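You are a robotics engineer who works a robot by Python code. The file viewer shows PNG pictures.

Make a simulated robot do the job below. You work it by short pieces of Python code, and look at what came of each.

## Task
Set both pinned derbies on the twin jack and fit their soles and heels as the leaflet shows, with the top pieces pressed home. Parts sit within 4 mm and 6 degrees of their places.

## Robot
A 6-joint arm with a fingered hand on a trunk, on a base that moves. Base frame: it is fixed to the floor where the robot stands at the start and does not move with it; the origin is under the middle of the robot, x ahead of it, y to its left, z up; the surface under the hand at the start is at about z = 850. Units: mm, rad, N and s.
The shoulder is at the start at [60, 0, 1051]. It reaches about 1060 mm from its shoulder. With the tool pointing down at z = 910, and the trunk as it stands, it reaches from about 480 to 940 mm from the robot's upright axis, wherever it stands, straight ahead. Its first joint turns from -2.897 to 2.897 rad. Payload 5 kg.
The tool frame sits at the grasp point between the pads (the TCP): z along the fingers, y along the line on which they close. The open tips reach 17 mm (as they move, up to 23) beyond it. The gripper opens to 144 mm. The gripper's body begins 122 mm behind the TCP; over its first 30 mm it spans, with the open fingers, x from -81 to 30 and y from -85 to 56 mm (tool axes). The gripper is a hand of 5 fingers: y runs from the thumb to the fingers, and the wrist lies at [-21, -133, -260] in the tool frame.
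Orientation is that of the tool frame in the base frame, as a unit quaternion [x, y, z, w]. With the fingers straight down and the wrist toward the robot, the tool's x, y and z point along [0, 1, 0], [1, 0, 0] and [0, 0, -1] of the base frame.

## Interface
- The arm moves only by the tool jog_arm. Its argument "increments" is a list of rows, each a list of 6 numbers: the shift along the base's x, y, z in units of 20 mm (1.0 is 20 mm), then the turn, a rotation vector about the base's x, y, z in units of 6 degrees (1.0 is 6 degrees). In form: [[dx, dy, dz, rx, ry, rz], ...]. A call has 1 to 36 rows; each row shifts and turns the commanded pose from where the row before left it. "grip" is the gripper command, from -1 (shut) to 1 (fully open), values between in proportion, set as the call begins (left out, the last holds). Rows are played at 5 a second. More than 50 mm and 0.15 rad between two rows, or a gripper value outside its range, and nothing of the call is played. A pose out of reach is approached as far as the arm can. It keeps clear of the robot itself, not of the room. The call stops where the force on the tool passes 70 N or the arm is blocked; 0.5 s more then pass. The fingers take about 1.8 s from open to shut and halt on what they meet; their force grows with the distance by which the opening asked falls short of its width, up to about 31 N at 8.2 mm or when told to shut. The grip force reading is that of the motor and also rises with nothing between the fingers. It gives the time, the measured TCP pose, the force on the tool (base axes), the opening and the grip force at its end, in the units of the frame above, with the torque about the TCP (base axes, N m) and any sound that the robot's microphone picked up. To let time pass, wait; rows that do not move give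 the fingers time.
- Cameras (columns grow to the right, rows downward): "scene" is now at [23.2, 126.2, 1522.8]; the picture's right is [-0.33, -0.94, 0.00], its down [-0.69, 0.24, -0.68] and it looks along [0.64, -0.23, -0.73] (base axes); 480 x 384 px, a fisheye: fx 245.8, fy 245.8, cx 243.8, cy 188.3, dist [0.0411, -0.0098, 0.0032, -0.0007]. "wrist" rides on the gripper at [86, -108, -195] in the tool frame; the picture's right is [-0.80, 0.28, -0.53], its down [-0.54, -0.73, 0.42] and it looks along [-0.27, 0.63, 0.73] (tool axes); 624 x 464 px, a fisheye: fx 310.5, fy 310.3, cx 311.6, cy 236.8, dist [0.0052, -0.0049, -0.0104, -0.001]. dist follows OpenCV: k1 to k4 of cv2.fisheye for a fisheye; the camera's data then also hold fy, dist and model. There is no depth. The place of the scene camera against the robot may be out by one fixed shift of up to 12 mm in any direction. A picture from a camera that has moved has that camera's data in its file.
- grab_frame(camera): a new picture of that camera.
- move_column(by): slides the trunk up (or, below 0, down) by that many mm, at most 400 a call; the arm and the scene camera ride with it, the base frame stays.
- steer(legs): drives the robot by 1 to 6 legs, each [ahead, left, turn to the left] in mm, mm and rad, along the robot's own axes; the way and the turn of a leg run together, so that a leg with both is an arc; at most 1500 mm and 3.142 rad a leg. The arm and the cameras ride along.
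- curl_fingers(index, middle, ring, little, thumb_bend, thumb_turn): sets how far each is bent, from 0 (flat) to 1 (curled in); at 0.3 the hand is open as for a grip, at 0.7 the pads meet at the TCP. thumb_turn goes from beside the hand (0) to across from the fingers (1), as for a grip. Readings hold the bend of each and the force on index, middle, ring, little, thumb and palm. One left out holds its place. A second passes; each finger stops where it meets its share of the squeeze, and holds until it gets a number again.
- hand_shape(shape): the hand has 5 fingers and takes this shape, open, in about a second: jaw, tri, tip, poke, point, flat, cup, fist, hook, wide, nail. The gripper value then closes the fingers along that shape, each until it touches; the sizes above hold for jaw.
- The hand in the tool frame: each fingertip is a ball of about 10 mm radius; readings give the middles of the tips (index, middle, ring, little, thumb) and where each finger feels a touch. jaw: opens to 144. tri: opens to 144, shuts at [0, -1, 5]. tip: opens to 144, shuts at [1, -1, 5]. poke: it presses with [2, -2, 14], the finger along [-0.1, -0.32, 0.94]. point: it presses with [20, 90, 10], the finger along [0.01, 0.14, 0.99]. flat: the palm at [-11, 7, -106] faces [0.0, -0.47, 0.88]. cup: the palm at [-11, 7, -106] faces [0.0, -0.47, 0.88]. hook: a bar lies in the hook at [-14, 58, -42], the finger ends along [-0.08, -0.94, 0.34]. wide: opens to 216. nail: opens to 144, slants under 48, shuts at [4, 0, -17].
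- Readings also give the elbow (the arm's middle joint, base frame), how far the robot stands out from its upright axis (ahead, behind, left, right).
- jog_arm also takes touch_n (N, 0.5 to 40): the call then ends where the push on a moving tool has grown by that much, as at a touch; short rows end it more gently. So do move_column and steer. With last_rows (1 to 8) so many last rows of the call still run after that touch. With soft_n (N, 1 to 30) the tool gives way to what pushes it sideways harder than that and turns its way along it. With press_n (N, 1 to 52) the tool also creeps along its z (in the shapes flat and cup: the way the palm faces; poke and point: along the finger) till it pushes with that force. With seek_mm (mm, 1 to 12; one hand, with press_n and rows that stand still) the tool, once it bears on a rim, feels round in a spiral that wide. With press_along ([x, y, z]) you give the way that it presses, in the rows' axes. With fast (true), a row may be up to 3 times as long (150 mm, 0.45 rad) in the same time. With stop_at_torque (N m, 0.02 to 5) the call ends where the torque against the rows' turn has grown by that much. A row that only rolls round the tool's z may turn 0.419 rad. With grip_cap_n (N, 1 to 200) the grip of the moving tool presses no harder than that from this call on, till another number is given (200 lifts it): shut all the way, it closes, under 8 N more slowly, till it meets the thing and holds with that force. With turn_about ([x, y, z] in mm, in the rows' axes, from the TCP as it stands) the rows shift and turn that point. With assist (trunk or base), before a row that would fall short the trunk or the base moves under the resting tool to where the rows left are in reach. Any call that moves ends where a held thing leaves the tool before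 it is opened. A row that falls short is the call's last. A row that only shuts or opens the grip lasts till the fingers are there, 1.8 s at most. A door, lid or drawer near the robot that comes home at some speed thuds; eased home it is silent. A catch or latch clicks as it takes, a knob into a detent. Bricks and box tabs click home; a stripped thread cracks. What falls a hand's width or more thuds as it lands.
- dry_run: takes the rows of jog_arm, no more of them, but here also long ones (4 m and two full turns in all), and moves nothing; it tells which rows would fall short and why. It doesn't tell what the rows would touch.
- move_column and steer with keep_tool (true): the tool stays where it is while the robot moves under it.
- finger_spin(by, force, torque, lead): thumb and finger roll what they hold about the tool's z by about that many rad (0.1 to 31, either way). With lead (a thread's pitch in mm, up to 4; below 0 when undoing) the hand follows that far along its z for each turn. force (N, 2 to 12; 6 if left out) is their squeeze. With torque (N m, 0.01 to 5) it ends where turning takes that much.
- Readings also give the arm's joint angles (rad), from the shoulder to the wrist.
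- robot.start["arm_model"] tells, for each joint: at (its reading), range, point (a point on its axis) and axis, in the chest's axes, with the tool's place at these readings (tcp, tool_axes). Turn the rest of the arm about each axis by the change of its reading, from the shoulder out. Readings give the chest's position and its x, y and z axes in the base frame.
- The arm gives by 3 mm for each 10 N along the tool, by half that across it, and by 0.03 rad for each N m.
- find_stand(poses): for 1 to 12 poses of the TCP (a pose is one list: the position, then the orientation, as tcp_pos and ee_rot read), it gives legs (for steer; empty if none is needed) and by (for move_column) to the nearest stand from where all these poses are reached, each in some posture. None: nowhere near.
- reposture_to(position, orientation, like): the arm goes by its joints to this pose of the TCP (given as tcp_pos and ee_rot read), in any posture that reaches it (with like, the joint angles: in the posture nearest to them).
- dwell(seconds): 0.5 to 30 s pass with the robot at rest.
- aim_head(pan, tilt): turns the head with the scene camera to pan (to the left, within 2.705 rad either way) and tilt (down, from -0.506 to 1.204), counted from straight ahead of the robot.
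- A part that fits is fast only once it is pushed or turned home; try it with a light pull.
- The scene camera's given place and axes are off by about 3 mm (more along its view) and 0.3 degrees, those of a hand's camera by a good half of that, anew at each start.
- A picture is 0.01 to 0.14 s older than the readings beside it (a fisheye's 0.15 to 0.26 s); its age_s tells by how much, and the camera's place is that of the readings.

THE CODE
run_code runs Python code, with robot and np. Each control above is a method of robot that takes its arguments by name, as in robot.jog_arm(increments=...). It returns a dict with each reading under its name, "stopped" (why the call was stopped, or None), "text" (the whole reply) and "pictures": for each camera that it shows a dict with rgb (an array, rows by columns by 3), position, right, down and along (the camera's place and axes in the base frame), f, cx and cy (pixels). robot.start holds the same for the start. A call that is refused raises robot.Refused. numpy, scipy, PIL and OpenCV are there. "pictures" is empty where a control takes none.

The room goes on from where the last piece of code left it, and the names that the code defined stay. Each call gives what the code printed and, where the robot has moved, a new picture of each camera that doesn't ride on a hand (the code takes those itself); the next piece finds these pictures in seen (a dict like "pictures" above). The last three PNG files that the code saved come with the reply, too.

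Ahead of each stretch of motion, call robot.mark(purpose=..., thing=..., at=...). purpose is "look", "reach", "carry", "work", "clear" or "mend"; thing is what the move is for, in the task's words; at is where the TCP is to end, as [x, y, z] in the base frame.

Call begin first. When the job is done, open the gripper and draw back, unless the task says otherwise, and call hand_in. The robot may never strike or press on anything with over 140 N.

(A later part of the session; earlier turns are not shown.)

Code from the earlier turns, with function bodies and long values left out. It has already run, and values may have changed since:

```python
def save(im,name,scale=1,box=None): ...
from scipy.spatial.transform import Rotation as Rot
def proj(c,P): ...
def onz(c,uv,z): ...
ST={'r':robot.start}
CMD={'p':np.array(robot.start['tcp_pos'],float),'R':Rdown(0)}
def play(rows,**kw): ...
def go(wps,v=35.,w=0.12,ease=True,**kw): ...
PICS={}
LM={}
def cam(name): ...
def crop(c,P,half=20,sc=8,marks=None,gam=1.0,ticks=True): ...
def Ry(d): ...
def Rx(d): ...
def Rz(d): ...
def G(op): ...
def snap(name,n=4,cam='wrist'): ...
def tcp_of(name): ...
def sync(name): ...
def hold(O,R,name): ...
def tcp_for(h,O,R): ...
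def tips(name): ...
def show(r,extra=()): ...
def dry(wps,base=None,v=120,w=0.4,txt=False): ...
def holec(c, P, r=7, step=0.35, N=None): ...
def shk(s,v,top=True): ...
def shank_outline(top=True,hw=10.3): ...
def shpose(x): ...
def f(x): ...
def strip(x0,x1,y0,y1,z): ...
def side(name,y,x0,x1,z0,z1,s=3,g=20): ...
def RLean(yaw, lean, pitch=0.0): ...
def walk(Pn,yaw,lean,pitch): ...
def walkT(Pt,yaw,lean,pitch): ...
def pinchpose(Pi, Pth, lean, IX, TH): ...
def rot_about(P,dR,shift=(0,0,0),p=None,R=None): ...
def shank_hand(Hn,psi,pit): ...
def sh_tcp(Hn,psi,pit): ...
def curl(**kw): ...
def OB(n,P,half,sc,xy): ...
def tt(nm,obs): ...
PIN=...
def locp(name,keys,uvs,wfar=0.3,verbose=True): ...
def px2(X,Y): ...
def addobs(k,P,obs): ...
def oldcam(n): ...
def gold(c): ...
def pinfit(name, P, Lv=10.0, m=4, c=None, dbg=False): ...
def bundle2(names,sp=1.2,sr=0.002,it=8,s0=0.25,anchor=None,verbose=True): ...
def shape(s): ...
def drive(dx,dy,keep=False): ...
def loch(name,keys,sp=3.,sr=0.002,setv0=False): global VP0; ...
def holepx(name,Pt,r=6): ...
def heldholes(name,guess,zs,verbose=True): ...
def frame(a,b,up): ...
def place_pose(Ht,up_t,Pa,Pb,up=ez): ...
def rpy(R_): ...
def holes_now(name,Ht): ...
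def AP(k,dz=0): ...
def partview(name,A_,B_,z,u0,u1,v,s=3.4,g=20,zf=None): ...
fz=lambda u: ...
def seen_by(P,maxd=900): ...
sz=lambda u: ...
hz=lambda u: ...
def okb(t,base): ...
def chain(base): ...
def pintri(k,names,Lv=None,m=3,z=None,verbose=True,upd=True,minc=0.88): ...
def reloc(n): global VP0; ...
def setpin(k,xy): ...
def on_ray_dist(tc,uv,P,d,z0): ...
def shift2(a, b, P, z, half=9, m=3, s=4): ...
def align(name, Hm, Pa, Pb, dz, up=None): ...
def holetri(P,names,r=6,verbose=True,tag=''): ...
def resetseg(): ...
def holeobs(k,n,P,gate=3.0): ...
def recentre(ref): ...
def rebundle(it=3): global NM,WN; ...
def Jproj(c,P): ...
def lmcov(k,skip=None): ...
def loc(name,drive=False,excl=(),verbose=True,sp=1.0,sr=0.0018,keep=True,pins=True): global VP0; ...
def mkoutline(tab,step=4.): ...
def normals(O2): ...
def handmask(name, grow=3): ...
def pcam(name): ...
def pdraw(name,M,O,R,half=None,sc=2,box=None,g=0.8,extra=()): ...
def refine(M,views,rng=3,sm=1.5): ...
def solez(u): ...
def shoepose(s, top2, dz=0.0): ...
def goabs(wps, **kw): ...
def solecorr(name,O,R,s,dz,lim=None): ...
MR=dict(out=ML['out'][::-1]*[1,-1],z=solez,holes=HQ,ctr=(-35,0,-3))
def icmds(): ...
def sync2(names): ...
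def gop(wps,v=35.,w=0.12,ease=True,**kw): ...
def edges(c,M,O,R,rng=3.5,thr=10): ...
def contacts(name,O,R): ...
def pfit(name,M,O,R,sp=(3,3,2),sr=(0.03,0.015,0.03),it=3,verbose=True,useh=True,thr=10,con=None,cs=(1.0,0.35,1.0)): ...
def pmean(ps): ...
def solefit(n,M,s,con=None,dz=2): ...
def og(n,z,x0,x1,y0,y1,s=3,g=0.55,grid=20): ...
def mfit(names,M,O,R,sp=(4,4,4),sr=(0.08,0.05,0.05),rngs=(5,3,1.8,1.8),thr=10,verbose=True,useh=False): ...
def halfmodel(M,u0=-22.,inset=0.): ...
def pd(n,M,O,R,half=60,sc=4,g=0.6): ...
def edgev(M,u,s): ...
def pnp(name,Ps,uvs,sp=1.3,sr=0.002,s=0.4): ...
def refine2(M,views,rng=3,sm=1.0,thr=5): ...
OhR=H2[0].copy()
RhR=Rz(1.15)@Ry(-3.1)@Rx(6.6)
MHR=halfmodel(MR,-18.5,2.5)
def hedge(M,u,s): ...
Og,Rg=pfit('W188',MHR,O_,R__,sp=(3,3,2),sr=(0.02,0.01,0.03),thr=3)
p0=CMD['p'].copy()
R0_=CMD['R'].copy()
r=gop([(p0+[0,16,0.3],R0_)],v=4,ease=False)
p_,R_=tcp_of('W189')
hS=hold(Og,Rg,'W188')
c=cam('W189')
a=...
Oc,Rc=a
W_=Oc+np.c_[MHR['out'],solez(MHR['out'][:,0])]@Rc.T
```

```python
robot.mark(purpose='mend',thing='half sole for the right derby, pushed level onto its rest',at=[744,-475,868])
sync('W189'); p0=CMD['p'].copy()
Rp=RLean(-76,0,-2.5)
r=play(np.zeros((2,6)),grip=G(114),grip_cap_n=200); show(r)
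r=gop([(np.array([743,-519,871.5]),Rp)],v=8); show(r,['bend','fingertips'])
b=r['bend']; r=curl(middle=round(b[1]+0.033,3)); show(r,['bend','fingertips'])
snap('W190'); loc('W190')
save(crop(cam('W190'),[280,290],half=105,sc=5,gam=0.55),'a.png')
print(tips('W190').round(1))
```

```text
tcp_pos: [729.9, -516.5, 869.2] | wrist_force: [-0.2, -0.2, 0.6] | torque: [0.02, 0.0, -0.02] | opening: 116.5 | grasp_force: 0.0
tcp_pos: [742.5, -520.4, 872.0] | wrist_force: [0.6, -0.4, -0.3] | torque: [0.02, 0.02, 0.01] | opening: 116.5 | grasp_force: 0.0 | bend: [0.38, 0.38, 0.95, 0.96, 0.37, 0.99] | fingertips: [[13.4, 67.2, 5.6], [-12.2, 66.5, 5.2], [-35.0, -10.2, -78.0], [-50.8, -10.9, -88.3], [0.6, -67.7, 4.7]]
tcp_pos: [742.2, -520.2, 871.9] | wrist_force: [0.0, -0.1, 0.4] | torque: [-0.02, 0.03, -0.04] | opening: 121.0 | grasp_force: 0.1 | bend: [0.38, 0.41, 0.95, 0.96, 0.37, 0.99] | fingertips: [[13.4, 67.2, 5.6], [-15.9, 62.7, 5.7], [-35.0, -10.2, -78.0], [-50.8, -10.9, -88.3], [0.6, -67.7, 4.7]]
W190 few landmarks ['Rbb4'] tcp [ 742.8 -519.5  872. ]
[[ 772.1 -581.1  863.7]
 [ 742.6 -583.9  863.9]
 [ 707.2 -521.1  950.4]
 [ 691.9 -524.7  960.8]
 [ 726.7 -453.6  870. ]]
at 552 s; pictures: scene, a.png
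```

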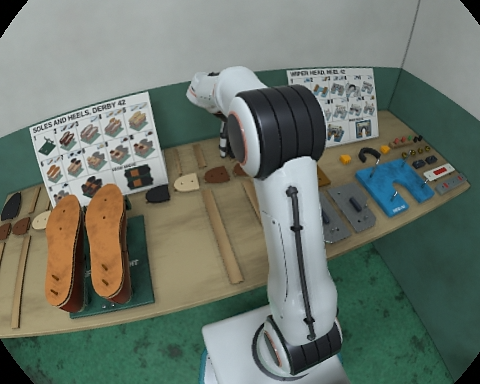

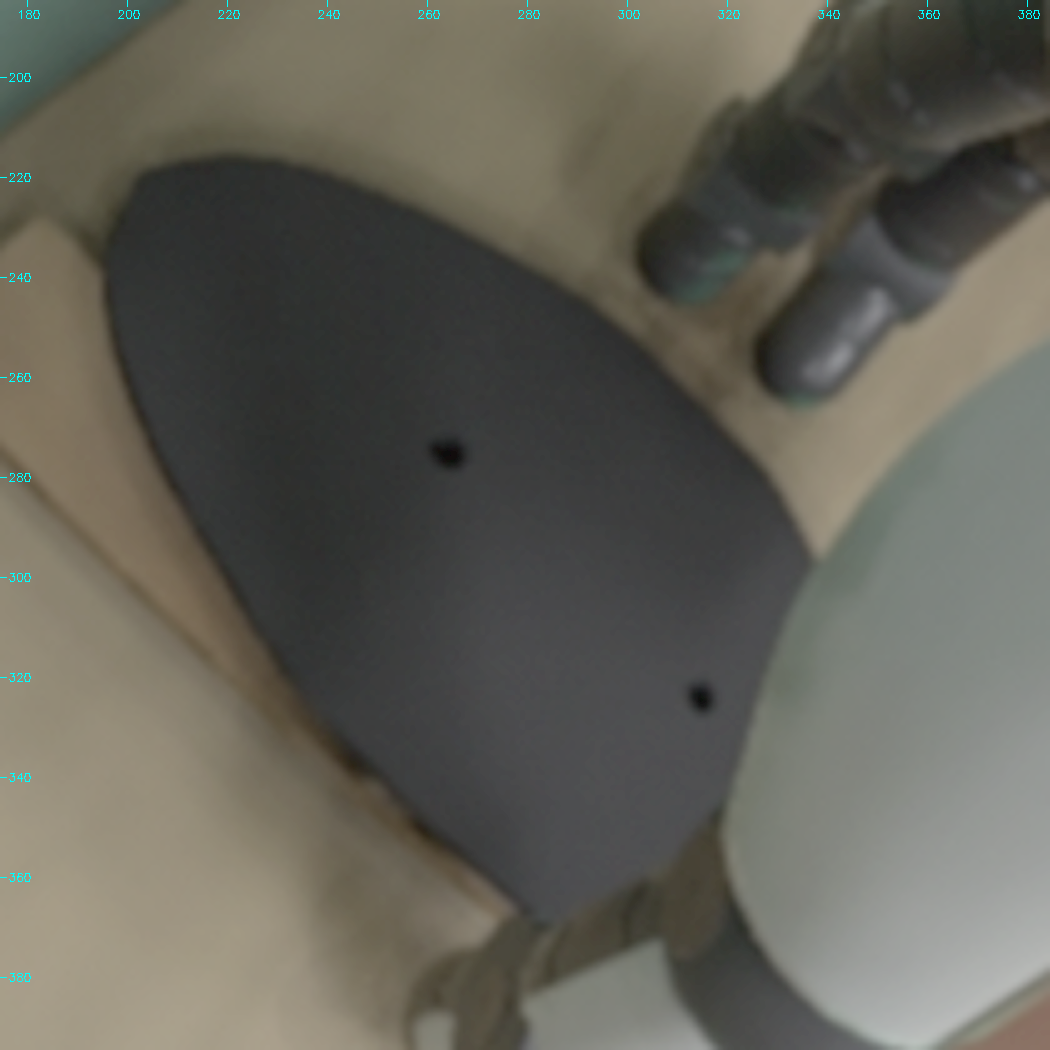

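```python
c=pcam('W190')
o2=holec(c,onz(c,(314.6,324),862),6.5)[0]; o1=holec(c,onz(c,(264,275),862.5),6.5)[0]
O0=onz(c,o2,862); P1=onz(c,o1,862.7); yw=np.degrees(np.arctan2(*(P1-O0)[[1,0]])); print(O0,P1,np.linalg.norm(P1-O0),yw)
R00=Rz(yw)@Ry(-3)@Rx(7.3)
for gm in (2.2,1.5,1.0):
    MHR['gam']=gm; off,w_=edges(c,MHR,O0,R00,rng=3,thr=0.5); print(gm,off.round(1)[::3],w_.round(0)[::3])
MHR['gam']=2.2
```

```text
[ 722.79402059 -520.21232363  862.        ] [ 779.06613983 -520.40872833  862.7       ] 56.276815631833784 -0.19997674100582088
2.2 [ nan  nan -0.3 -0.  -0.4  0.2  nan  1.6  1.9  2.3  2.2  1.7  1.5  0.3
  nan  1.   1.1  1.2  1.3  1.3  1.3  nan  nan  nan  nan  nan  nan  nan
  nan  nan  nan  nan  nan] [0. 0. 6. 3. 1. 1. 0. 2. 2. 2. 2. 2. 2. 2. 0. 2. 4. 3. 3. 2. 2. 0. 0. 0.
 0. 0. 0. 0. 0. 0. 0. 0. 0.]
1.5 [ nan  nan -0.6 -0.4 -0.7  0.   nan  1.4  1.5  1.9  2.   1.4  1.3  0.
  nan  0.9  0.9  1.   1.1  1.1  1.2  nan -0.9  2.7  nan  nan  nan  nan
  nan  nan  nan  nan  nan] [ 0.  0. 13.  9.  4.  3.  0.  5.  6.  6.  6.  6.  6.  6.  0.  7. 12. 11.
  9.  8.  6.  0.  2.  6.  0.  0.  0.  0.  0.  0.  0.  0.  0.]
1.0 [ nan  nan -0.9 -0.7 -0.8 -0.2  nan  1.1  1.3  1.6  1.8  1.1  1.1 -0.2
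  nan  0.8  0.7  0.9  1.   0.9  1.1  nan -0.8 -0.   nan  nan  nan  nan
  nan  nan  nan  nan  nan] [ 0.  0. 24. 20. 10.  9.  0. 12. 14. 14. 14. 15. 14. 17.  0. 17. 28. 26.
 24. 19. 15.  0.  8.  8.  0.  0.  0.  0.  0.  0.  0.  0.  0.]
at 552 s; pictures: none, as the robot has not moved
```

```python
MHR=halfmodel(MR,-18.5,2.2); MHR['th']=3.0
refine2(MHR,[('W186',OhR,RhR)],thr=0.8)
sync('W190')
pA,RA=rot_about([757,-582,863],Rz(-4),(0,2,-5))
r=go([(pA,RA)],v=1.6,w=0.02,ease=False,touch_n=2); show(r,['finger forces','touch'])
rows=np.zeros((9,6)); rows[:8,1]=40.5/8/20
r=play(rows,press_n=1.5); show(r,['finger forces','touch'])
snap('W191'); loc('W191')
save(crop(cam('W191'),[280,290],half=115,sc=4,gam=0.55),'a.png')
print(tips('W191').round(1))
```

```text
[ 0.4  0.2  0.1  0.2  0.2  0.2  0.5  0.7  0.6  0.4  0.4  0.5  0.5  0.4
  0.5  0.6  0.7  0.8  1.   1.   1.1  1.3  1.4  1.6  1.7  1.7  1.7  1.7
  1.8  1.9  1.7  1.5  1.2  1.   0.9  0.9  1.   1.2  1.6  1.9  1.9  1.6
  1.5  1.5  1.3  1.2  1.1  1.   0.8  0.7  0.6  0.6  0.5  0.5  0.5  0.5
  0.4  0.3  0.3  0.2  0.1 -0.  -0.1 -0.1 -0.1 -0.1 -0.   0.   0.  -0.
 -0.1 -0.2 -0.2 -0.1  0.1  0.2  0.3  0.3  0.5  0.9  1.4  1.6  1.7  1.7
  1.7  1.7  1.6  1.6  1.5  1.4  1.4  1.4  1.3  1.3  1.2  1.2  1.2  1.1
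  0.9]
refined 99 of 99
stopped: stopped in row 4: the force on the tool changed by as much as was asked; the commanded pose now lies on the row's line, as far along as the tool got | tcp_pos: [744.7, -518.3, 870.7] | wrist_force: [1.0, -0.4, 1.1] | torque: [-0.06, -0.03, 0.01] | opening: 121.0 | grasp_force: 0.9 | finger forces: [0.0, 1.4, 0.0, 0.0, 0.0, 0.0] | touch: [None, [-9.9, 62.0, 17.9], None, None, None]
tcp_pos: [744.6, -475.8, 869.6] | wrist_force: [-0.8, -2.2, 2.3] | torque: [-0.1, -0.04, -0.05] | opening: 122.9 | grasp_force: 1.5 | finger forces: [1.8, 0.1, 0.1, 0.0, 0.0, 0.1] | touch: [[13.7, 64.8, 14.6], None, None, None, None]
W191 few landmarks ['Rb3'] tcp [ 745.2 -476.5  870.2]
[[ 770.9 -541.4  860.9]
 [ 742.1 -540.1  863. ]
 [ 709.4 -476.5  948.5]
 [ 693.9 -479.4  958.8]
 [ 730.9 -408.9  869. ]]
at 555 s; pictures: scene, a.png
```

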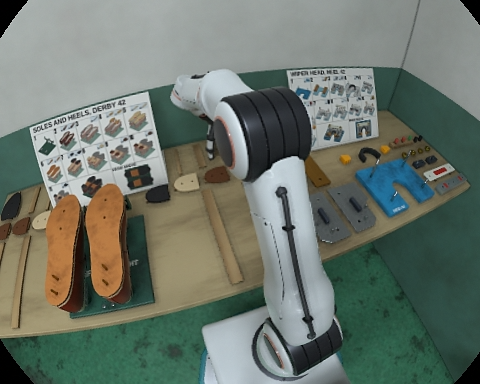

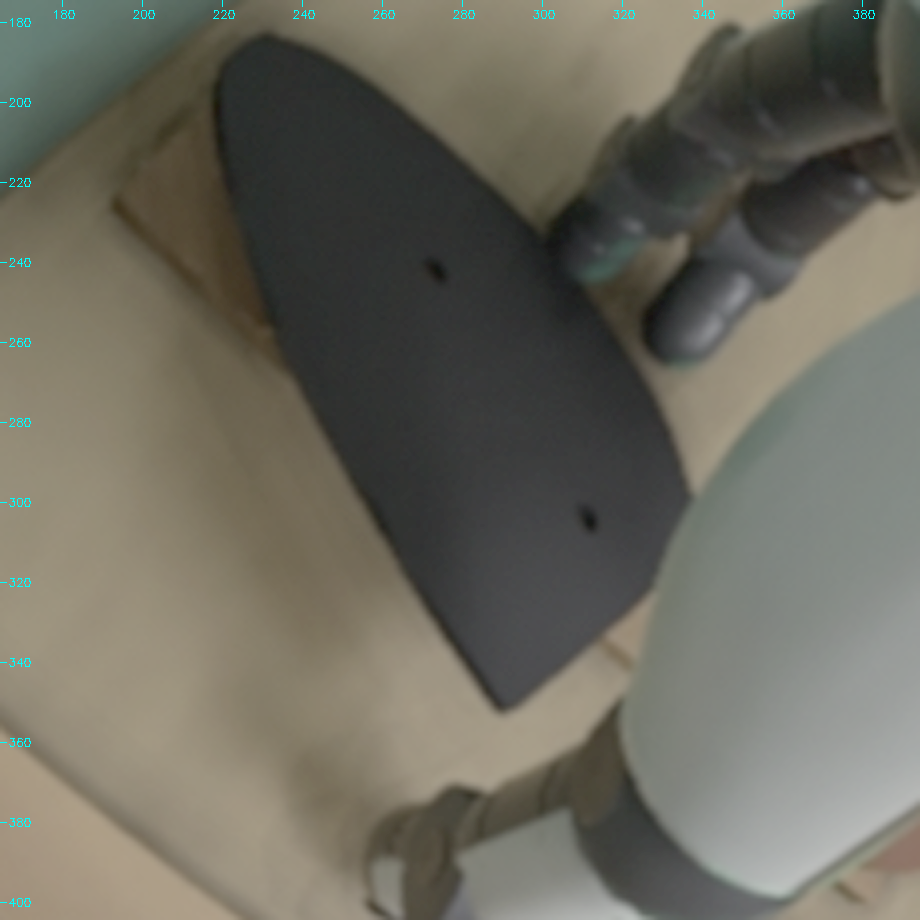

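```python
c=pcam('W191')
print('rest corner',onz(c,(193,224.5),856.5).round(1))
for roll in (18,26):
    O0=onz(c,(311.5,304),870); P1=onz(c,(273.4,242),868); yw=np.degrees(np.arctan2(*(P1-O0)[[1,0]]))
    a=(O0,Rz(yw)@Ry(-1)@Rx(roll))
    for i in range(3): a=pfit('W191',MHR,*a,sp=(3,3,3),sr=(0.08,0.04,0.04),thr=0.8,verbose=(i==2))
Oc,Rc=a
print(contacts('W191',Oc,Rc).round(1))
W_=Oc+np.c_[MHR['out'],solez(MHR['out'][:,0])]@Rc.T; print(W_[::4].round(1).tolist()); print('centroid',Oc+Rc@[40.5,1,-2])
save(pd('W191',MHR,Oc,Rc,half=105,sc=4),'a.png')
```

```text
rest corner [ 847.7 -471.3  856.5]
W191 edges 41 med 0.16 holes [[0.1, -0.2], [0.1, -0.7]] chg [-0.   0.2  0.1] [ 0.   0.1 -0.1] O [ 741.1 -481.2  873.1] rpy [ 21.38   1.11 -22.27] 
W191 edges 41 med 0.16 holes [[0.1, -0.2], [0.1, -0.7]] chg [-0.   0.1  0.1] [ 0.   0.  -0.1] O [ 741.1 -481.2  873.1] rpy [ 21.37   1.12 -22.28] 
[[ 50.6 -45.4   5.7]
 [ 23.5 -53.9  10.8]
 [-36.7  57.  -27.5]]
[[711.5, -507.2, 857.9], [723.8, -517.8, 857.1], [736.7, -526.5, 855.9], [751.6, -532.2, 855.4], [766.3, -537.9, 853.9], [781.8, -541.0, 853.2], [797.8, -542.2, 852.3], [813.9, -541.9, 852.0], [829.9, -539.4, 852.7], [844.0, -533.2, 855.0], [853.7, -522.5, 859.4], [852.9, -508.5, 865.5], [846.3, -495.8, 871.2], [836.2, -484.7, 876.4], [824.6, -474.6, 881.0], [812.4, -465.1, 885.4], [799.6, -456.9, 888.3], [785.2, -450.2, 890.2], [770.7, -444.1, 890.8], [755.8, -439.0, 890.3], [738.0, -436.9, 887.0], [731.4, -451.7, 880.7], [725.5, -466.2, 874.6], [719.7, -480.6, 868.5], [713.8, -495.1, 862.4]]
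centroid [ 779.1306055  -494.99360183  870.79238278]
at 555 s; pictures: a.png
```

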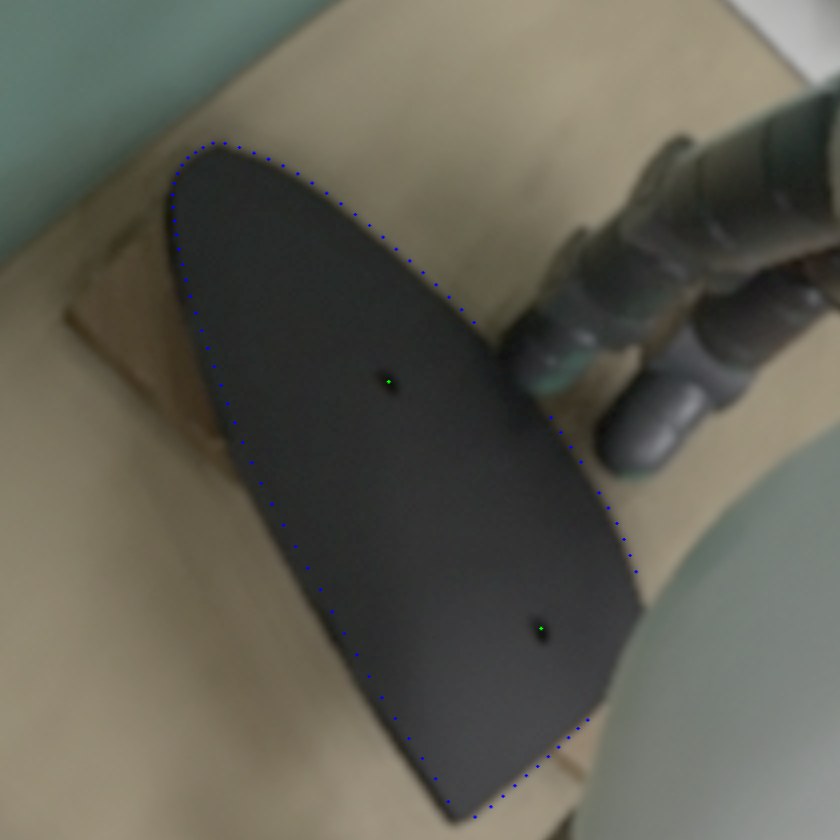

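```python
sync('W191'); p0=CMD['p'].copy(); R0_=CMD['R'].copy()
r=gop([(p0+[-1,-4,2],R0_),(p0+[-5,-16,3],R0_)],v=3.2,ease=False); show(r,['finger forces','touch'])
snap('W192'); loc('W192')
c=pcam('W192')
save(crop(c,[265,290],half=115,sc=4,gam=0.55),'a.png')
print(tips('W192').round(1))
```

```text
tcp_pos: [738.7, -492.8, 872.5] | wrist_force: [0.4, 0.2, -0.4] | torque: [0.04, 0.02, 0.01] | opening: 122.1 | grasp_force: 0.0 | finger forces: [0.0, 0.1, 0.1, 0.1, 0.1, 0.1]
W192 few landmarks ['Rb3'] tcp [ 740.6 -493.1  872.7]
[[ 767.4 -555.5  863.5]
 [ 737.5 -556.8  865.3]
 [ 704.8 -493.5  950.9]
 [ 689.3 -496.5  961.2]
 [ 726.2 -425.5  871.7]]
at 557 s; pictures: scene, a.png
```

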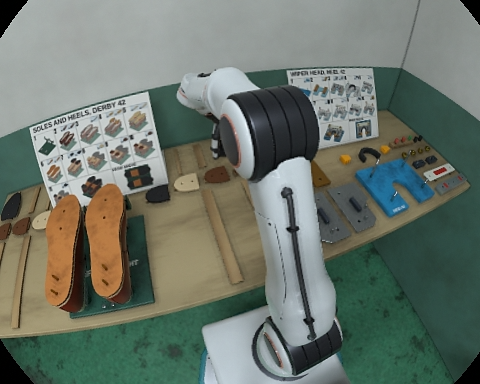

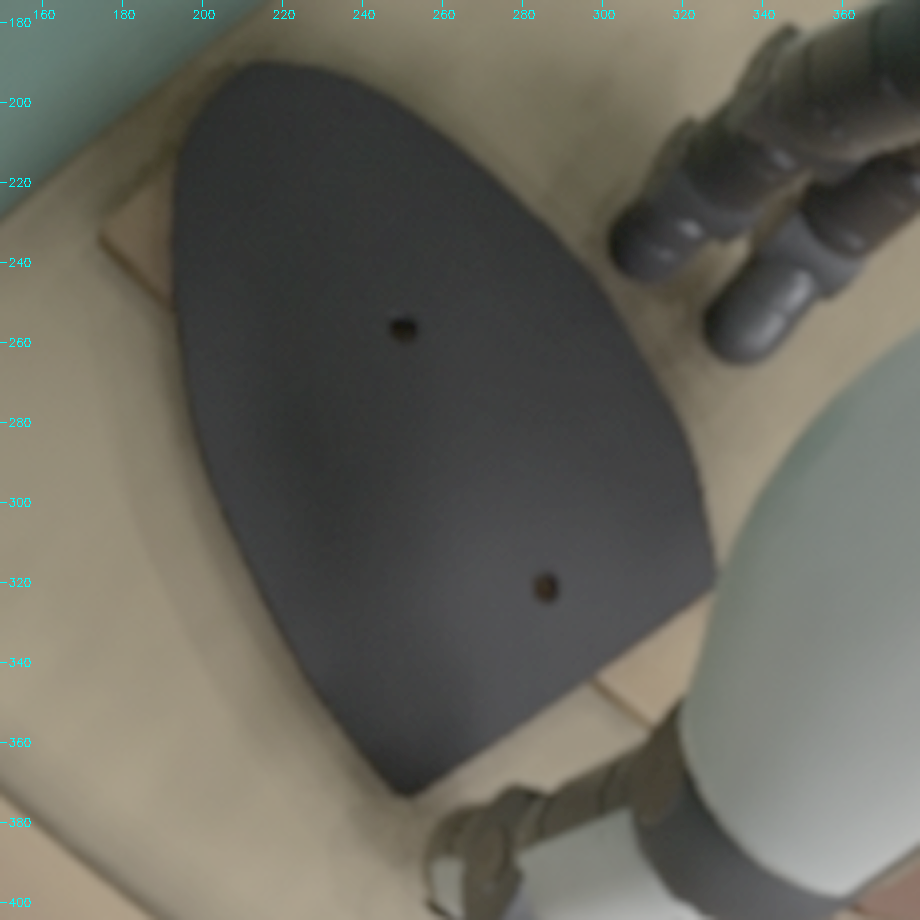

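```python
print('rest corner',onz(c,(174.3,234),856.5).round(1),onz(c,(297,345),856.5).round(1), proj(c,np.array(LM['Rb3']['P'])),LM['Rb3']['obs'].get('W192'))
o2=holec(c,onz(c,(286,321),864),6.5)[0]; o1=holec(c,onz(c,(250,257),864),6.5)[0]
O0=onz(c,o2,863.5); P1=onz(c,o1,865); yw=np.degrees(np.arctan2(*(P1-O0)[[1,0]])); print(O0,P1,np.linalg.norm(P1-O0),yw)
a=(O0,Rz(yw)@Ry(-3.5))
for i in range(3): a=pfit('W192',MHR,*a,sp=(3,3,2),sr=(0.04,0.02,0.04),thr=0.8,verbose=True)
Oc,Rc=a
print(contacts('W192',Oc,Rc).round(1))
W_=Oc+np.c_[MHR['out'],solez(MHR['out'][:,0])]@Rc.T; print(W_[::4].round(1).tolist()); print('centroid',Oc+Rc@[40.5,1,-2])
save(pd('W192',MHR,Oc,Rc,half=105,sc=4),'a.png')
```

```text
rest corner [ 847.9 -472.4  856.5] [ 721.9 -471.7  856.5] [345.8370616  447.04617626] [344.87413228 445.69176315]
[ 741.91248618 -478.18767218  863.5       ] [ 794.03817636 -498.51479862  865.        ] 55.969006120425036 -21.303977803462338
W192 edges 75 med 0.18 holes [[-0.5, -0.1], [-0.1, 0.2]] chg [0.2 1.  1.3] [-0.8  0.6 -0.3] O [ 742.4 -477.1  865.4] rpy [ -0.78  -2.85 -21.61] 
W192 edges 75 med 0.17 holes [[-0.5, -0.2], [-0.1, 0.2]] chg [0.1 0.  0.1] [ 0.1  0.1 -0.1] O [ 742.5 -477.   865.6] rpy [ -0.69  -2.71 -21.7 ] 
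W192 edges 75 med 0.18 holes [[-0.5, -0.2], [-0.1, 0.2]] chg [0. 0. 0.] [ 0.  0. -0.] O [ 742.5 -477.   865.6] rpy [ -0.67  -2.68 -21.73] 
[[ 52.  -63.7  -5.3]
 [ 24.8 -75.9  -2.4]
 [-33.9  41.7   8.1]]
[[712.3, -506.4, 863.7], [724.8, -516.7, 865.9], [737.7, -525.4, 866.9], [752.6, -531.1, 867.4], [767.3, -537.1, 866.9], [782.7, -540.4, 866.1], [798.6, -542.0, 864.5], [814.7, -542.1, 862.8], [830.6, -539.6, 861.1], [844.7, -533.2, 859.8], [854.5, -521.8, 859.1], [853.9, -506.4, 859.6], [847.6, -492.4, 860.7], [837.6, -480.1, 862.2], [826.3, -468.9, 863.7], [814.3, -458.3, 865.2], [801.6, -449.5, 865.9], [787.3, -442.4, 866.3], [772.7, -436.3, 865.8], [757.8, -431.6, 864.7], [739.7, -430.7, 862.4], [732.9, -446.7, 862.5], [726.9, -462.4, 862.7], [720.8, -478.0, 862.9], [714.8, -493.6, 863.2]]
centroid [ 780.56269816 -491.09704478  865.52725679]
at 557 s; pictures: a.png
```

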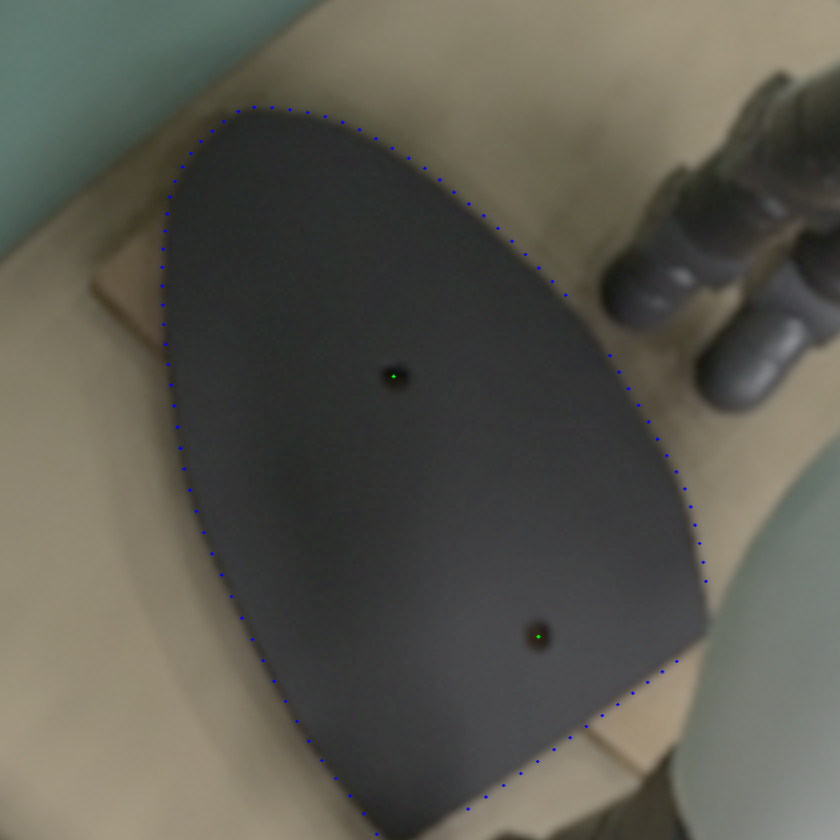

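```python
cx_=sorted([(round(float(PICS[n]['position'][0]),0),n) for n in PICS if n.startswith('W')])[-5:]; print(cx_)
def planhalf(M,O,R,s_in,uT,skew,lean,zT=-1.4,zF=-1.5):
    # thumb on side s_in at uT; returns TCP pose with the thumb ball 9.5 mm off the edge when it stands at tool y=yT
    yaw0=Rot.from_matrix(R).as_euler('xyz',degrees=True)[2]
    Pt=O+R@np.array([uT-1.3,hedge(M,uT,s_in)+s_in*9.5,solez(uT)+zT])
    yaw=yaw0+(-90+skew if s_in>0 else 90-skew)
    dv=np.array([np.cos(np.radians(yaw)),np.sin(np.radians(yaw)),0]); dl=R.T@dv
    out={}
    for nm,xo in (('i',9.),('m',-16.),('c',-3.5)):
        xv=RLean(yaw,0)[:,0]*xo
        for t in np.arange(90,140,0.1):
            q=R.T@(Pt+xv+dv*t-O)
            if -s_in*(q[1]-hedge(M,q[0],-s_in))>8.3: break
        q[2]=solez(q[0])+zF; out[nm]=(t,q,O+R@q)
    print({k:(round(v[0],1),v[1].round(1).tolist(),v[2][2].round(1)) for k,v in out.items()},'thumb',Pt.round(1))
    d=(out['i'][0]+out['m'][0])/2; zf=(out['i'][2][2]+out['m'][2][2])/2
    R0_=RLean(yaw,lean,0); dz0=(R0_@np.array([-3.5,0,5.7-4.6]))[2]
    pit=np.degrees((zf-Pt[2]-dz0)/d); Rg_=RLean(yaw,lean,pit)
    pg=Pt-Rg_@np.array([0,-(d/2+1.5),4.6])
    print('yaw',round(yaw,1),'pitch',round(pit,1),'TCP',pg.round(1),'camera',(pg+Rg_@np.array([86,-108,-195])).round(0),'z i/m',[(pg+Rg_@np.array([x,d/2,5.7]))[2].round(1) for x in (9,-16)])
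    return pg,Rg_
for ln in (6,-6): pG,Rg2=planhalf(MHR,Oc,Rc,1,-7,17,ln)
```

```text
[(804.0, 'W192'), (809.0, 'W191'), (819.0, 'W125'), (820.0, 'W123'), (820.0, 'W124')]
{'i': (np.float64(119.3), [35.1, -54.9, -2.1], np.float64(865.8)), 'm': (np.float64(111.6), [9.0, -54.9, -1.4], np.float64(865.3)), 'c': (np.float64(115.4), [22.1, -54.8, -1.3], np.float64(866.0))} thumb [ 755.9 -421.5  862.5]
yaw -94.7 pitch 1.9 TCP [ 751.5 -480.4  869. ] camera [ 866. -376. 1050.] z i/m [np.float64(864.3), np.float64(866.9)]
{'i': (np.float64(119.3), [35.1, -54.9, -2.1], np.float64(865.8)), 'm': (np.float64(111.6), [9.0, -54.9, -1.4], np.float64(865.3)), 'c': (np.float64(115.4), [22.1, -54.8, -1.3], np.float64(866.0))} thumb [ 755.9 -421.5  862.5]
yaw -94.7 pitch 2.2 TCP [ 750.5 -480.3  869.4] camera [ 825. -370. 1068.] z i/m [np.float64(866.9), np.float64(864.3)]
at 557 s; pictures: none, as the robot has not moved
```

```python
pG,Rg2=planhalf(MHR,Oc,Rc,1,-7,17,-7)
robot.mark(purpose='reach',thing='half sole for the right derby',at=pG.round(0).tolist())
sync('W192'); p0=CMD['p'].copy(); R0_=CMD['R'].copy()
Rmid=Rot.from_matrix([R0_,Rg2]).mean().as_matrix()
wps=[(p0+[2,4,10],R0_),((p0+pG)/2+[2,5,13],Rmid),(pG+[0,0,9],Rg2),(pG+[0,0,1.5],Rg2)]
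print(dry(wps))
r=gop(wps,v=8,w=0.06,ease=False,touch_n=3); show(r,['finger forces','touch'])
snap('W193'); loc('W193')
O_,R__=pfit('W193',MHR,Oc,Rc,sp=(2.5,2.5,2.5),sr=(0.006,0.006,0.01),thr=0.8)
tp=contacts('W193',O_,R__); print(tp.round(1),(tp[:,2]-solez(tp[:,0])).round(1))
save(pdraw('W193',MHR,O_,R__,g=0.6),'a.png')
```

```text
{'i': (np.float64(119.3), [35.1, -54.9, -2.1], np.float64(865.8)), 'm': (np.float64(111.6), [9.0, -54.9, -1.4], np.float64(865.3)), 'c': (np.float64(115.4), [22.1, -54.8, -1.3], np.float64(866.0))} thumb [ 755.9 -421.5  862.5]
yaw -94.7 pitch 2.3 TCP [ 750.4 -480.3  869.4] camera [ 821. -370. 1069.] z i/m [np.float64(867.1), np.float64(864.1)]
every row is in reach
tcp_pos: [749.5, -479.7, 870.9] | wrist_force: [1.0, -0.2, 0.4] | torque: [0.04, -0.01, -0.02] | opening: 121.8 | grasp_force: 0.0 | finger forces: [0.0, 0.1, 0.1, 0.0, 0.0, 0.0]
W193 few landmarks ['Rb3', 'Rb4'] tcp [ 750.1 -479.2  871.3]
W193 edges 56 med 0.07 holes [[-0.5, 0.1], [-0.3, -0.1]] chg [-1.5  0.5 -2.1] [-0.1  0.2  0.1] O [ 741.4 -476.1  863.6] rpy [ -0.77  -2.52 -21.65] 
[[ 42.3 -59.8   2.8]
 [ 12.6 -63.6   1.9]
 [-10.4  66.2   2.6]] [3.9 1.8 3.6]
at 559 s; pictures: scene, a.png
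```

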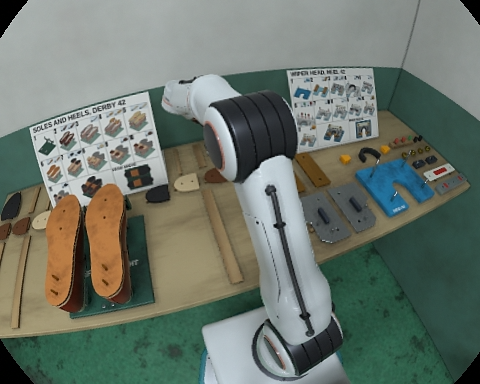

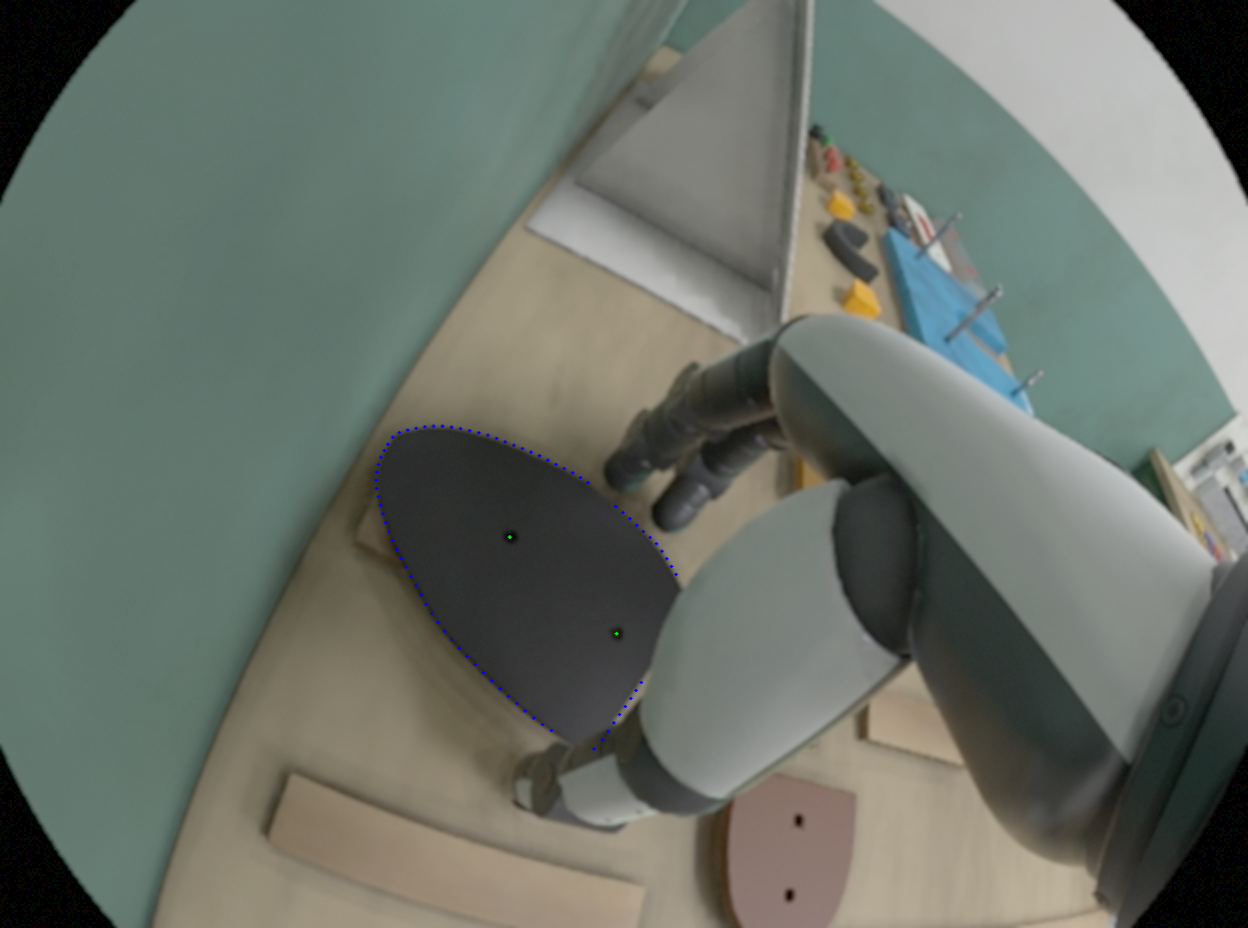

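```python
sync('W193'); p0=CMD['p'].copy(); R0_=CMD['R'].copy(); print(rpy(R0_),tips('W193')[[0,1,4]].round(1))
Rg2=RLean(-94.7,-6,1.7)
r=go([(p0+[0,-1,-1.5],Rg2),(p0+[0,-1,-5],Rg2)],v=1.3,w=0.02,ease=False,touch_n=1.5); show(r,['finger forces','touch'])
snap('W194'); loc('W194')
O_,R__=pfit('W194',MHR,O_,R__,sp=(2.5,2.5,2.5),sr=(0.006,0.006,0.01),thr=0.8)
tp=contacts('W194',O_,R__); print(tp.round(1),(tp[:,2]-solez(tp[:,0])).round(1)); print(tips('W194')[[0,1,4]].round(1))
```

```text
[  7.01  -2.16 -94.78] [[ 758.5 -547.1  869.1]
 [ 729.6 -539.8  866.9]
 [ 756.1 -410.6  864.9]]
stopped: stopped in row 5: the force on the tool changed by as much as was asked; the commanded pose now lies on the row's line, as far along as the tool got | tcp_pos: [750.1, -481.6, 868.6] | wrist_force: [0.6, -0.6, -0.1] | torque: [0.01, 0.0, -0.01] | opening: 122.2 | grasp_force: 0.5 | finger forces: [0.0, 0.0, 0.0, 0.0, 0.1, 0.0]
W194 few landmarks ['Rb3', 'Rb4'] tcp [ 750.4 -480.9  868.2]
W194 edges 47 med 0.11 holes [[-0.6, 0.4], [0.1, 0.0]] chg [0.3 0.1 2.6] [ 0.1 -0.   0. ] O [ 741.6 -476.   866.2] rpy [ -0.66  -2.55 -21.6 ] 
[[ 42.7 -61.3  -3.3]
 [ 13.  -65.2  -3.7]
 [-10.   64.7  -2.9]] [-2.1 -3.8 -1.9]
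[[ 758.8 -548.9  865.5]
 [ 729.8 -541.5  863.8]
 [ 756.3 -412.3  862.1]]
at 561 s; pictures: scene
```

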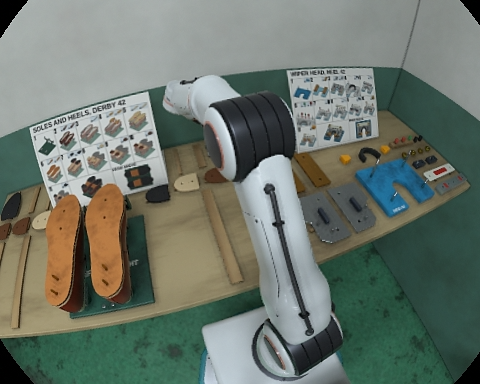

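```python
rows=np.zeros((2,6)); rows[0,:3]=np.array([0.3,1.3,1.3])/20
r=play(rows,grip_cap_n=8); show(r)
r=curl(index=0.56,middle=0.6,thumb_bend=0.56); show(r,['finger forces','touch','fingertips','bend'])
snap('W195'); loc('W195')
Og,Rg=pfit('W195',MHR,O_,R__,sp=(3,3,2.5),sr=(0.02,0.01,0.03),thr=0.8)
tp=contacts('W195',Og,Rg); print(tp.round(1),(tp[:,2]-solez(tp[:,0])).round(1))
save(pdraw('W195',MHR,Og,Rg,g=0.6),'a.png')
```

```text
tcp_pos: [749.8, -478.5, 869.6] | wrist_force: [-0.2, 0.8, 0.2] | torque: [0.02, 0.02, -0.01] | opening: 122.2 | grasp_force: 0.1
tcp_pos: [750.3, -478.6, 870.1] | wrist_force: [-0.3, -1.4, 2.7] | torque: [0.13, 0.01, 0.03] | opening: 103.5 | grasp_force: 7.3 | finger forces: [3.7, 2.0, 0.1, 0.0, 8.7, 0.0] | touch: [[11.9, 54.4, 7.5], [-14.1, 46.3, 6.4], None, None, [-0.5, -52.4, 9.3]] | fingertips: [[9.7, 60.5, 6.8], [-16.6, 53.6, 7.1], [-35.0, -10.2, -78.0], [-50.8, -10.9, -88.3], [1.7, -56.5, 5.2]] | bend: [0.41, 0.45, 0.95, 0.96, 0.4, 0.99]
W195 few landmarks ['Rb3', 'Rb4'] tcp [ 751.4 -478.6  869.5]
W195 edges 39 med 0.13 holes [[-0.7, 0.2], [-0.0, 0.1]] chg [ 1.5 -0.2 -0.3] [0.4 0.2 0.4] O [ 742.8 -477.1  866.1] rpy [ -0.31  -2.33 -21.19] 
[[ 35.7 -53.6  -2.3]
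 [  8.6 -54.4  -4.5]
 [ -5.3  56.3  -2.6]] [-1.6 -4.5 -2.1]
at 563 s; pictures: scene, a.png
```

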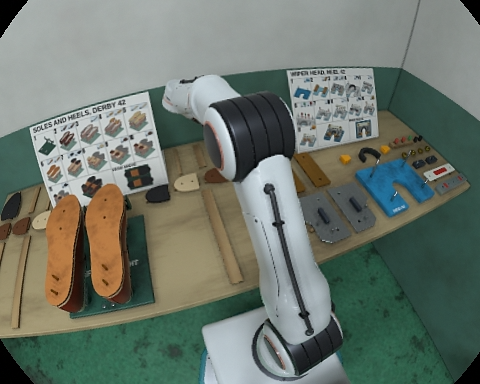

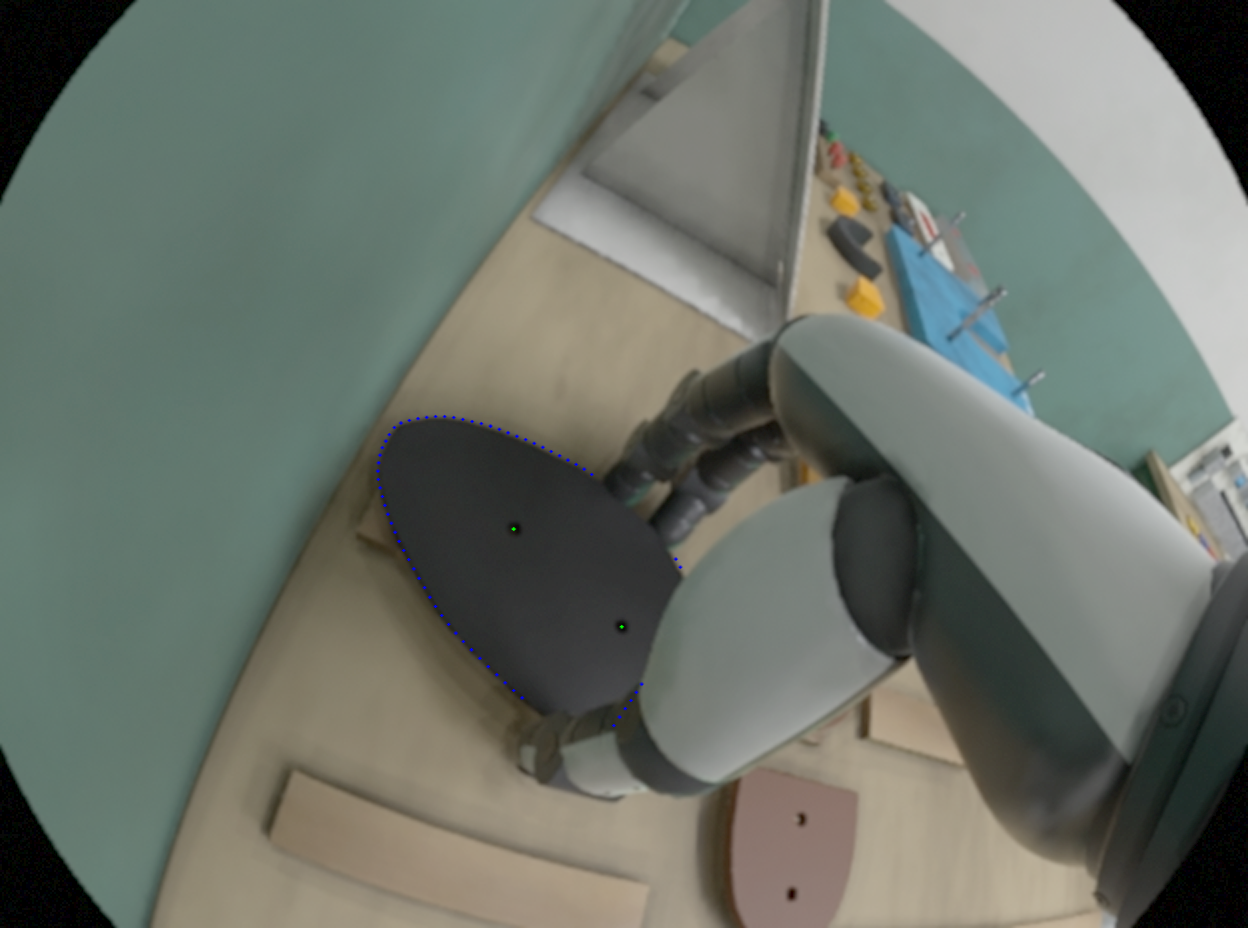

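```python
hS=hold(Og,Rg,'W195'); sync('W195'); p0=CMD['p'].copy(); R0_=CMD['R'].copy()
robot.mark(purpose='carry',thing='half sole for the right derby',at=[465,-96,1008])
r=gop([(p0+[-2,0,12],R0_),(p0+[-14,4,32],R0_)],v=7,ease=False); show(r,['finger forces','touch','fingertips'])
snap('W196'); loc('W196')
p_,R_=tcp_of('W196'); a=(p_+R_@hS[0],R_@hS[1])
for i in range(3): a=pfit('W196',MHR,*a,sp=(2,2,2),sr=(0.03,0.06,0.03),thr=0.8,verbose=(i==2))
Oc,Rc=a
tp=contacts('W196',Oc,Rc); print(tp.round(1),(tp[:,2]-solez(tp[:,0])).round(1))
save(pdraw('W196',MHR,Oc,Rc,g=0.6),'a.png')
```

```text
tcp_pos: [735.9, -476.8, 900.1] | wrist_force: [0.8, 0.7, 0.3] | torque: [0.01, 0.01, -0.02] | opening: 103.5 | grasp_force: 5.9 | finger forces: [3.7, 2.0, 0.0, 0.0, 6.1, 0.0] | touch: [[12.4, 54.2, 7.8], [-14.2, 45.7, 7.1], None, None, [0.0, -48.2, 7.0]] | fingertips: [[9.7, 60.5, 6.8], [-16.6, 53.6, 7.1], [-35.0, -10.2, -78.0], [-50.8, -10.9, -88.3], [1.8, -57.3, 7.4]]
W196 few landmarks ['Rb3', 'Rb4'] tcp [ 736.8 -476.3  900.7]
W196 edges 55 med 0.14 holes [[0.7, -0.0], [0.1, -0.3]] chg [-0.  -0.1 -0.2] [-0.1 -0.1  0.1] O [ 728.  -475.8  893.6] rpy [ -1.81  -1.51 -20.76] 
[[ 35.3 -52.8   0.7]
 [  8.2 -53.4  -1.9]
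 [ -5.   58.2   0.2]] [ 1.3 -2.   0.7]
at 564 s; pictures: scene, a.png
```

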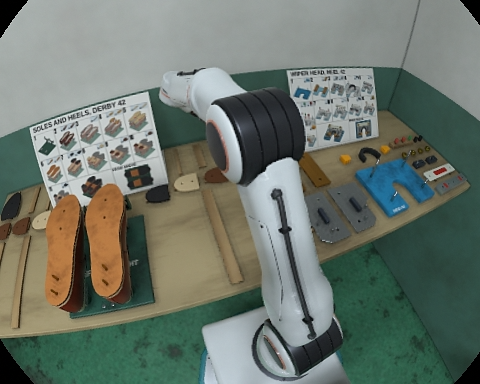

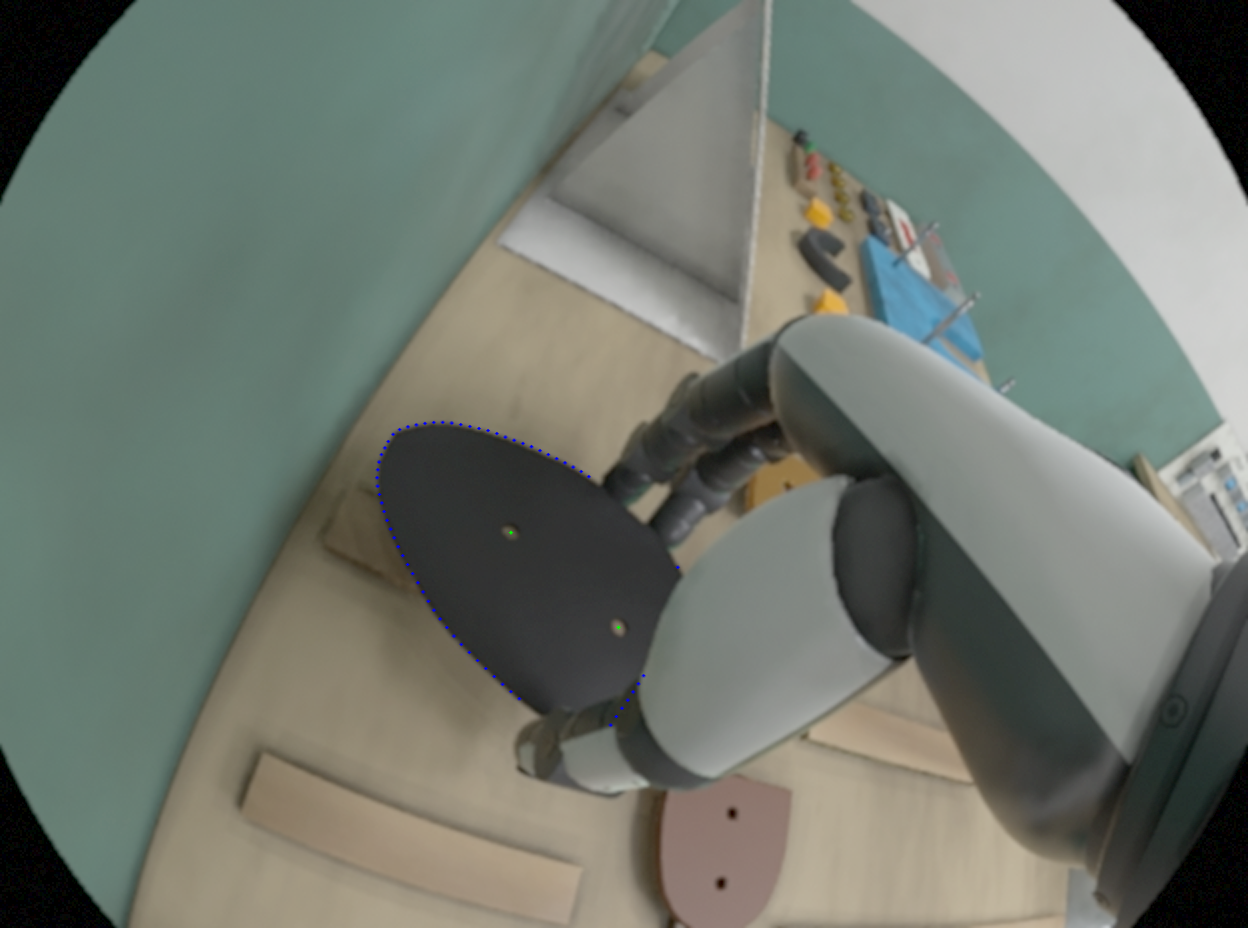

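```python
Oc,Rc=pfit('W196',MHR,Oc,Rc,useh=False,thr=0.8); hS=hold(Oc,Rc,'W196')
for n in ['W174','W175','W185']:
    c=cam(n)
    for k,z in (('L1',1001.9),('L2',1003.1),('R1',1001.5),('R2',1002.7)):
        if k[0]=='R' and n!='W185': continue
        o=holec(c,np.r_[PIN[k][:2],z],6.5)
        if o is not None: print(n,k,onz(c,o[0],z).round(1),round(float(o[1])),round(o[2],1),PIN[k][:2])
Ot,Rt_=shoepose('R',1005.8,0); pT,RT=tcp_for(hS,Ot,Rt_); print(pT.round(1),rpy(RT))
sync2(['W195','W196']); p0=CMD['p'].copy()
wps=[(np.array([670,-430,970.]),CMD['R']),(np.array([560,-300,1040.]),RT),(np.array([pT[0]+12,-185,1046.]),RT)]
print(dry(wps+[(pT+[0,0,25],RT),(pT,RT)]))
r=gop(wps,v=28); show(r,['finger forces'])
snap('W197'); loc('W197')
p_,R_=tcp_of('W197'); a=(p_+R_@hS[0],R_@hS[1])
for i in range(2): a=pfit('W197',MHR,*a,sp=(2,2,2),sr=(0.03,0.04,0.03),thr=0.8,useh=False)
Oc,Rc=a
tp=contacts('W197',Oc,Rc); print(tp.round(1),(tp[:,2]-solez(tp[:,0])).round(1))
save(pdraw('W197',MHR,Oc,Rc,g=0.7),'a.png')
```

```text
W196 edges 55 med 0.12 holes [] chg [-0.1  0.1  0.3] [-0.1  0.1  0.2] O [ 727.9 -475.8  894. ] rpy [ -1.87  -1.41 -20.6 ] 
W174 L1 [ 512.8   22.4 1001.9] 121 6.1 [511.90463539  22.31494324]
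W174 L2 [ 457.2   23.1 1003.1] 146 6.1 [456.52528083  22.58284466]
W175 L2 [ 457.    22.7 1003.1] 124 6.2 [456.52528083  22.58284466]
W185 L2 [ 457.1   22.5 1003.1] 140 5.8 [456.52528083  22.58284466]
W185 R1 [ 512.2  -97.2 1001.5] 136 5.6 [512.38500927 -97.41025519]
W185 R2 [ 456.5  -97.3 1002.7] 146 6.1 [456.64913682 -97.51689046]
[ 465.3  -95.  1012.6] [  6.37   0.12 -74.05]
every row is in reach
tcp_pos: [475.6, -185.4, 1043.2] | wrist_force: [0.5, -0.3, -1.2] | torque: [0.02, 0.03, 0.0] | opening: 103.1 | grasp_force: 6.2 | finger forces: [3.8, 2.1, 0.1, 0.0, 6.1, 0.1]
W197 28 pts, med 0.11 vp [-0.7  2.3  1.8] sd [0.2 0.2 0.3] tcp [ 474.9 -183.4 1044.8] rpy [  6.16   0.16 -74.28] Rc3[-0.9, -1.1] Rc4[-0.7, -1.6]
W197 edges 47 med 0.11 holes [] chg [ 0.2  0.1 -0.3] [ 0.2  0.6 -0. ] O [ 466.4 -185.8 1038.2] rpy [ 0.14 -0.25 -0.29] 
W197 edges 54 med 0.14 holes [] chg [ 1.6 -1.  -1.7] [-0.4  1.5 -1. ] O [ 468.  -185.9 1037.7] rpy [-0.25  1.22 -1.32] 
[[ 34.4 -52.1   1.7]
 [  7.5 -53.2  -1.9]
 [ -7.5  58.2   0.2]] [ 2.3 -2.   0.9]
at 569 s; pictures: scene, a.png
```

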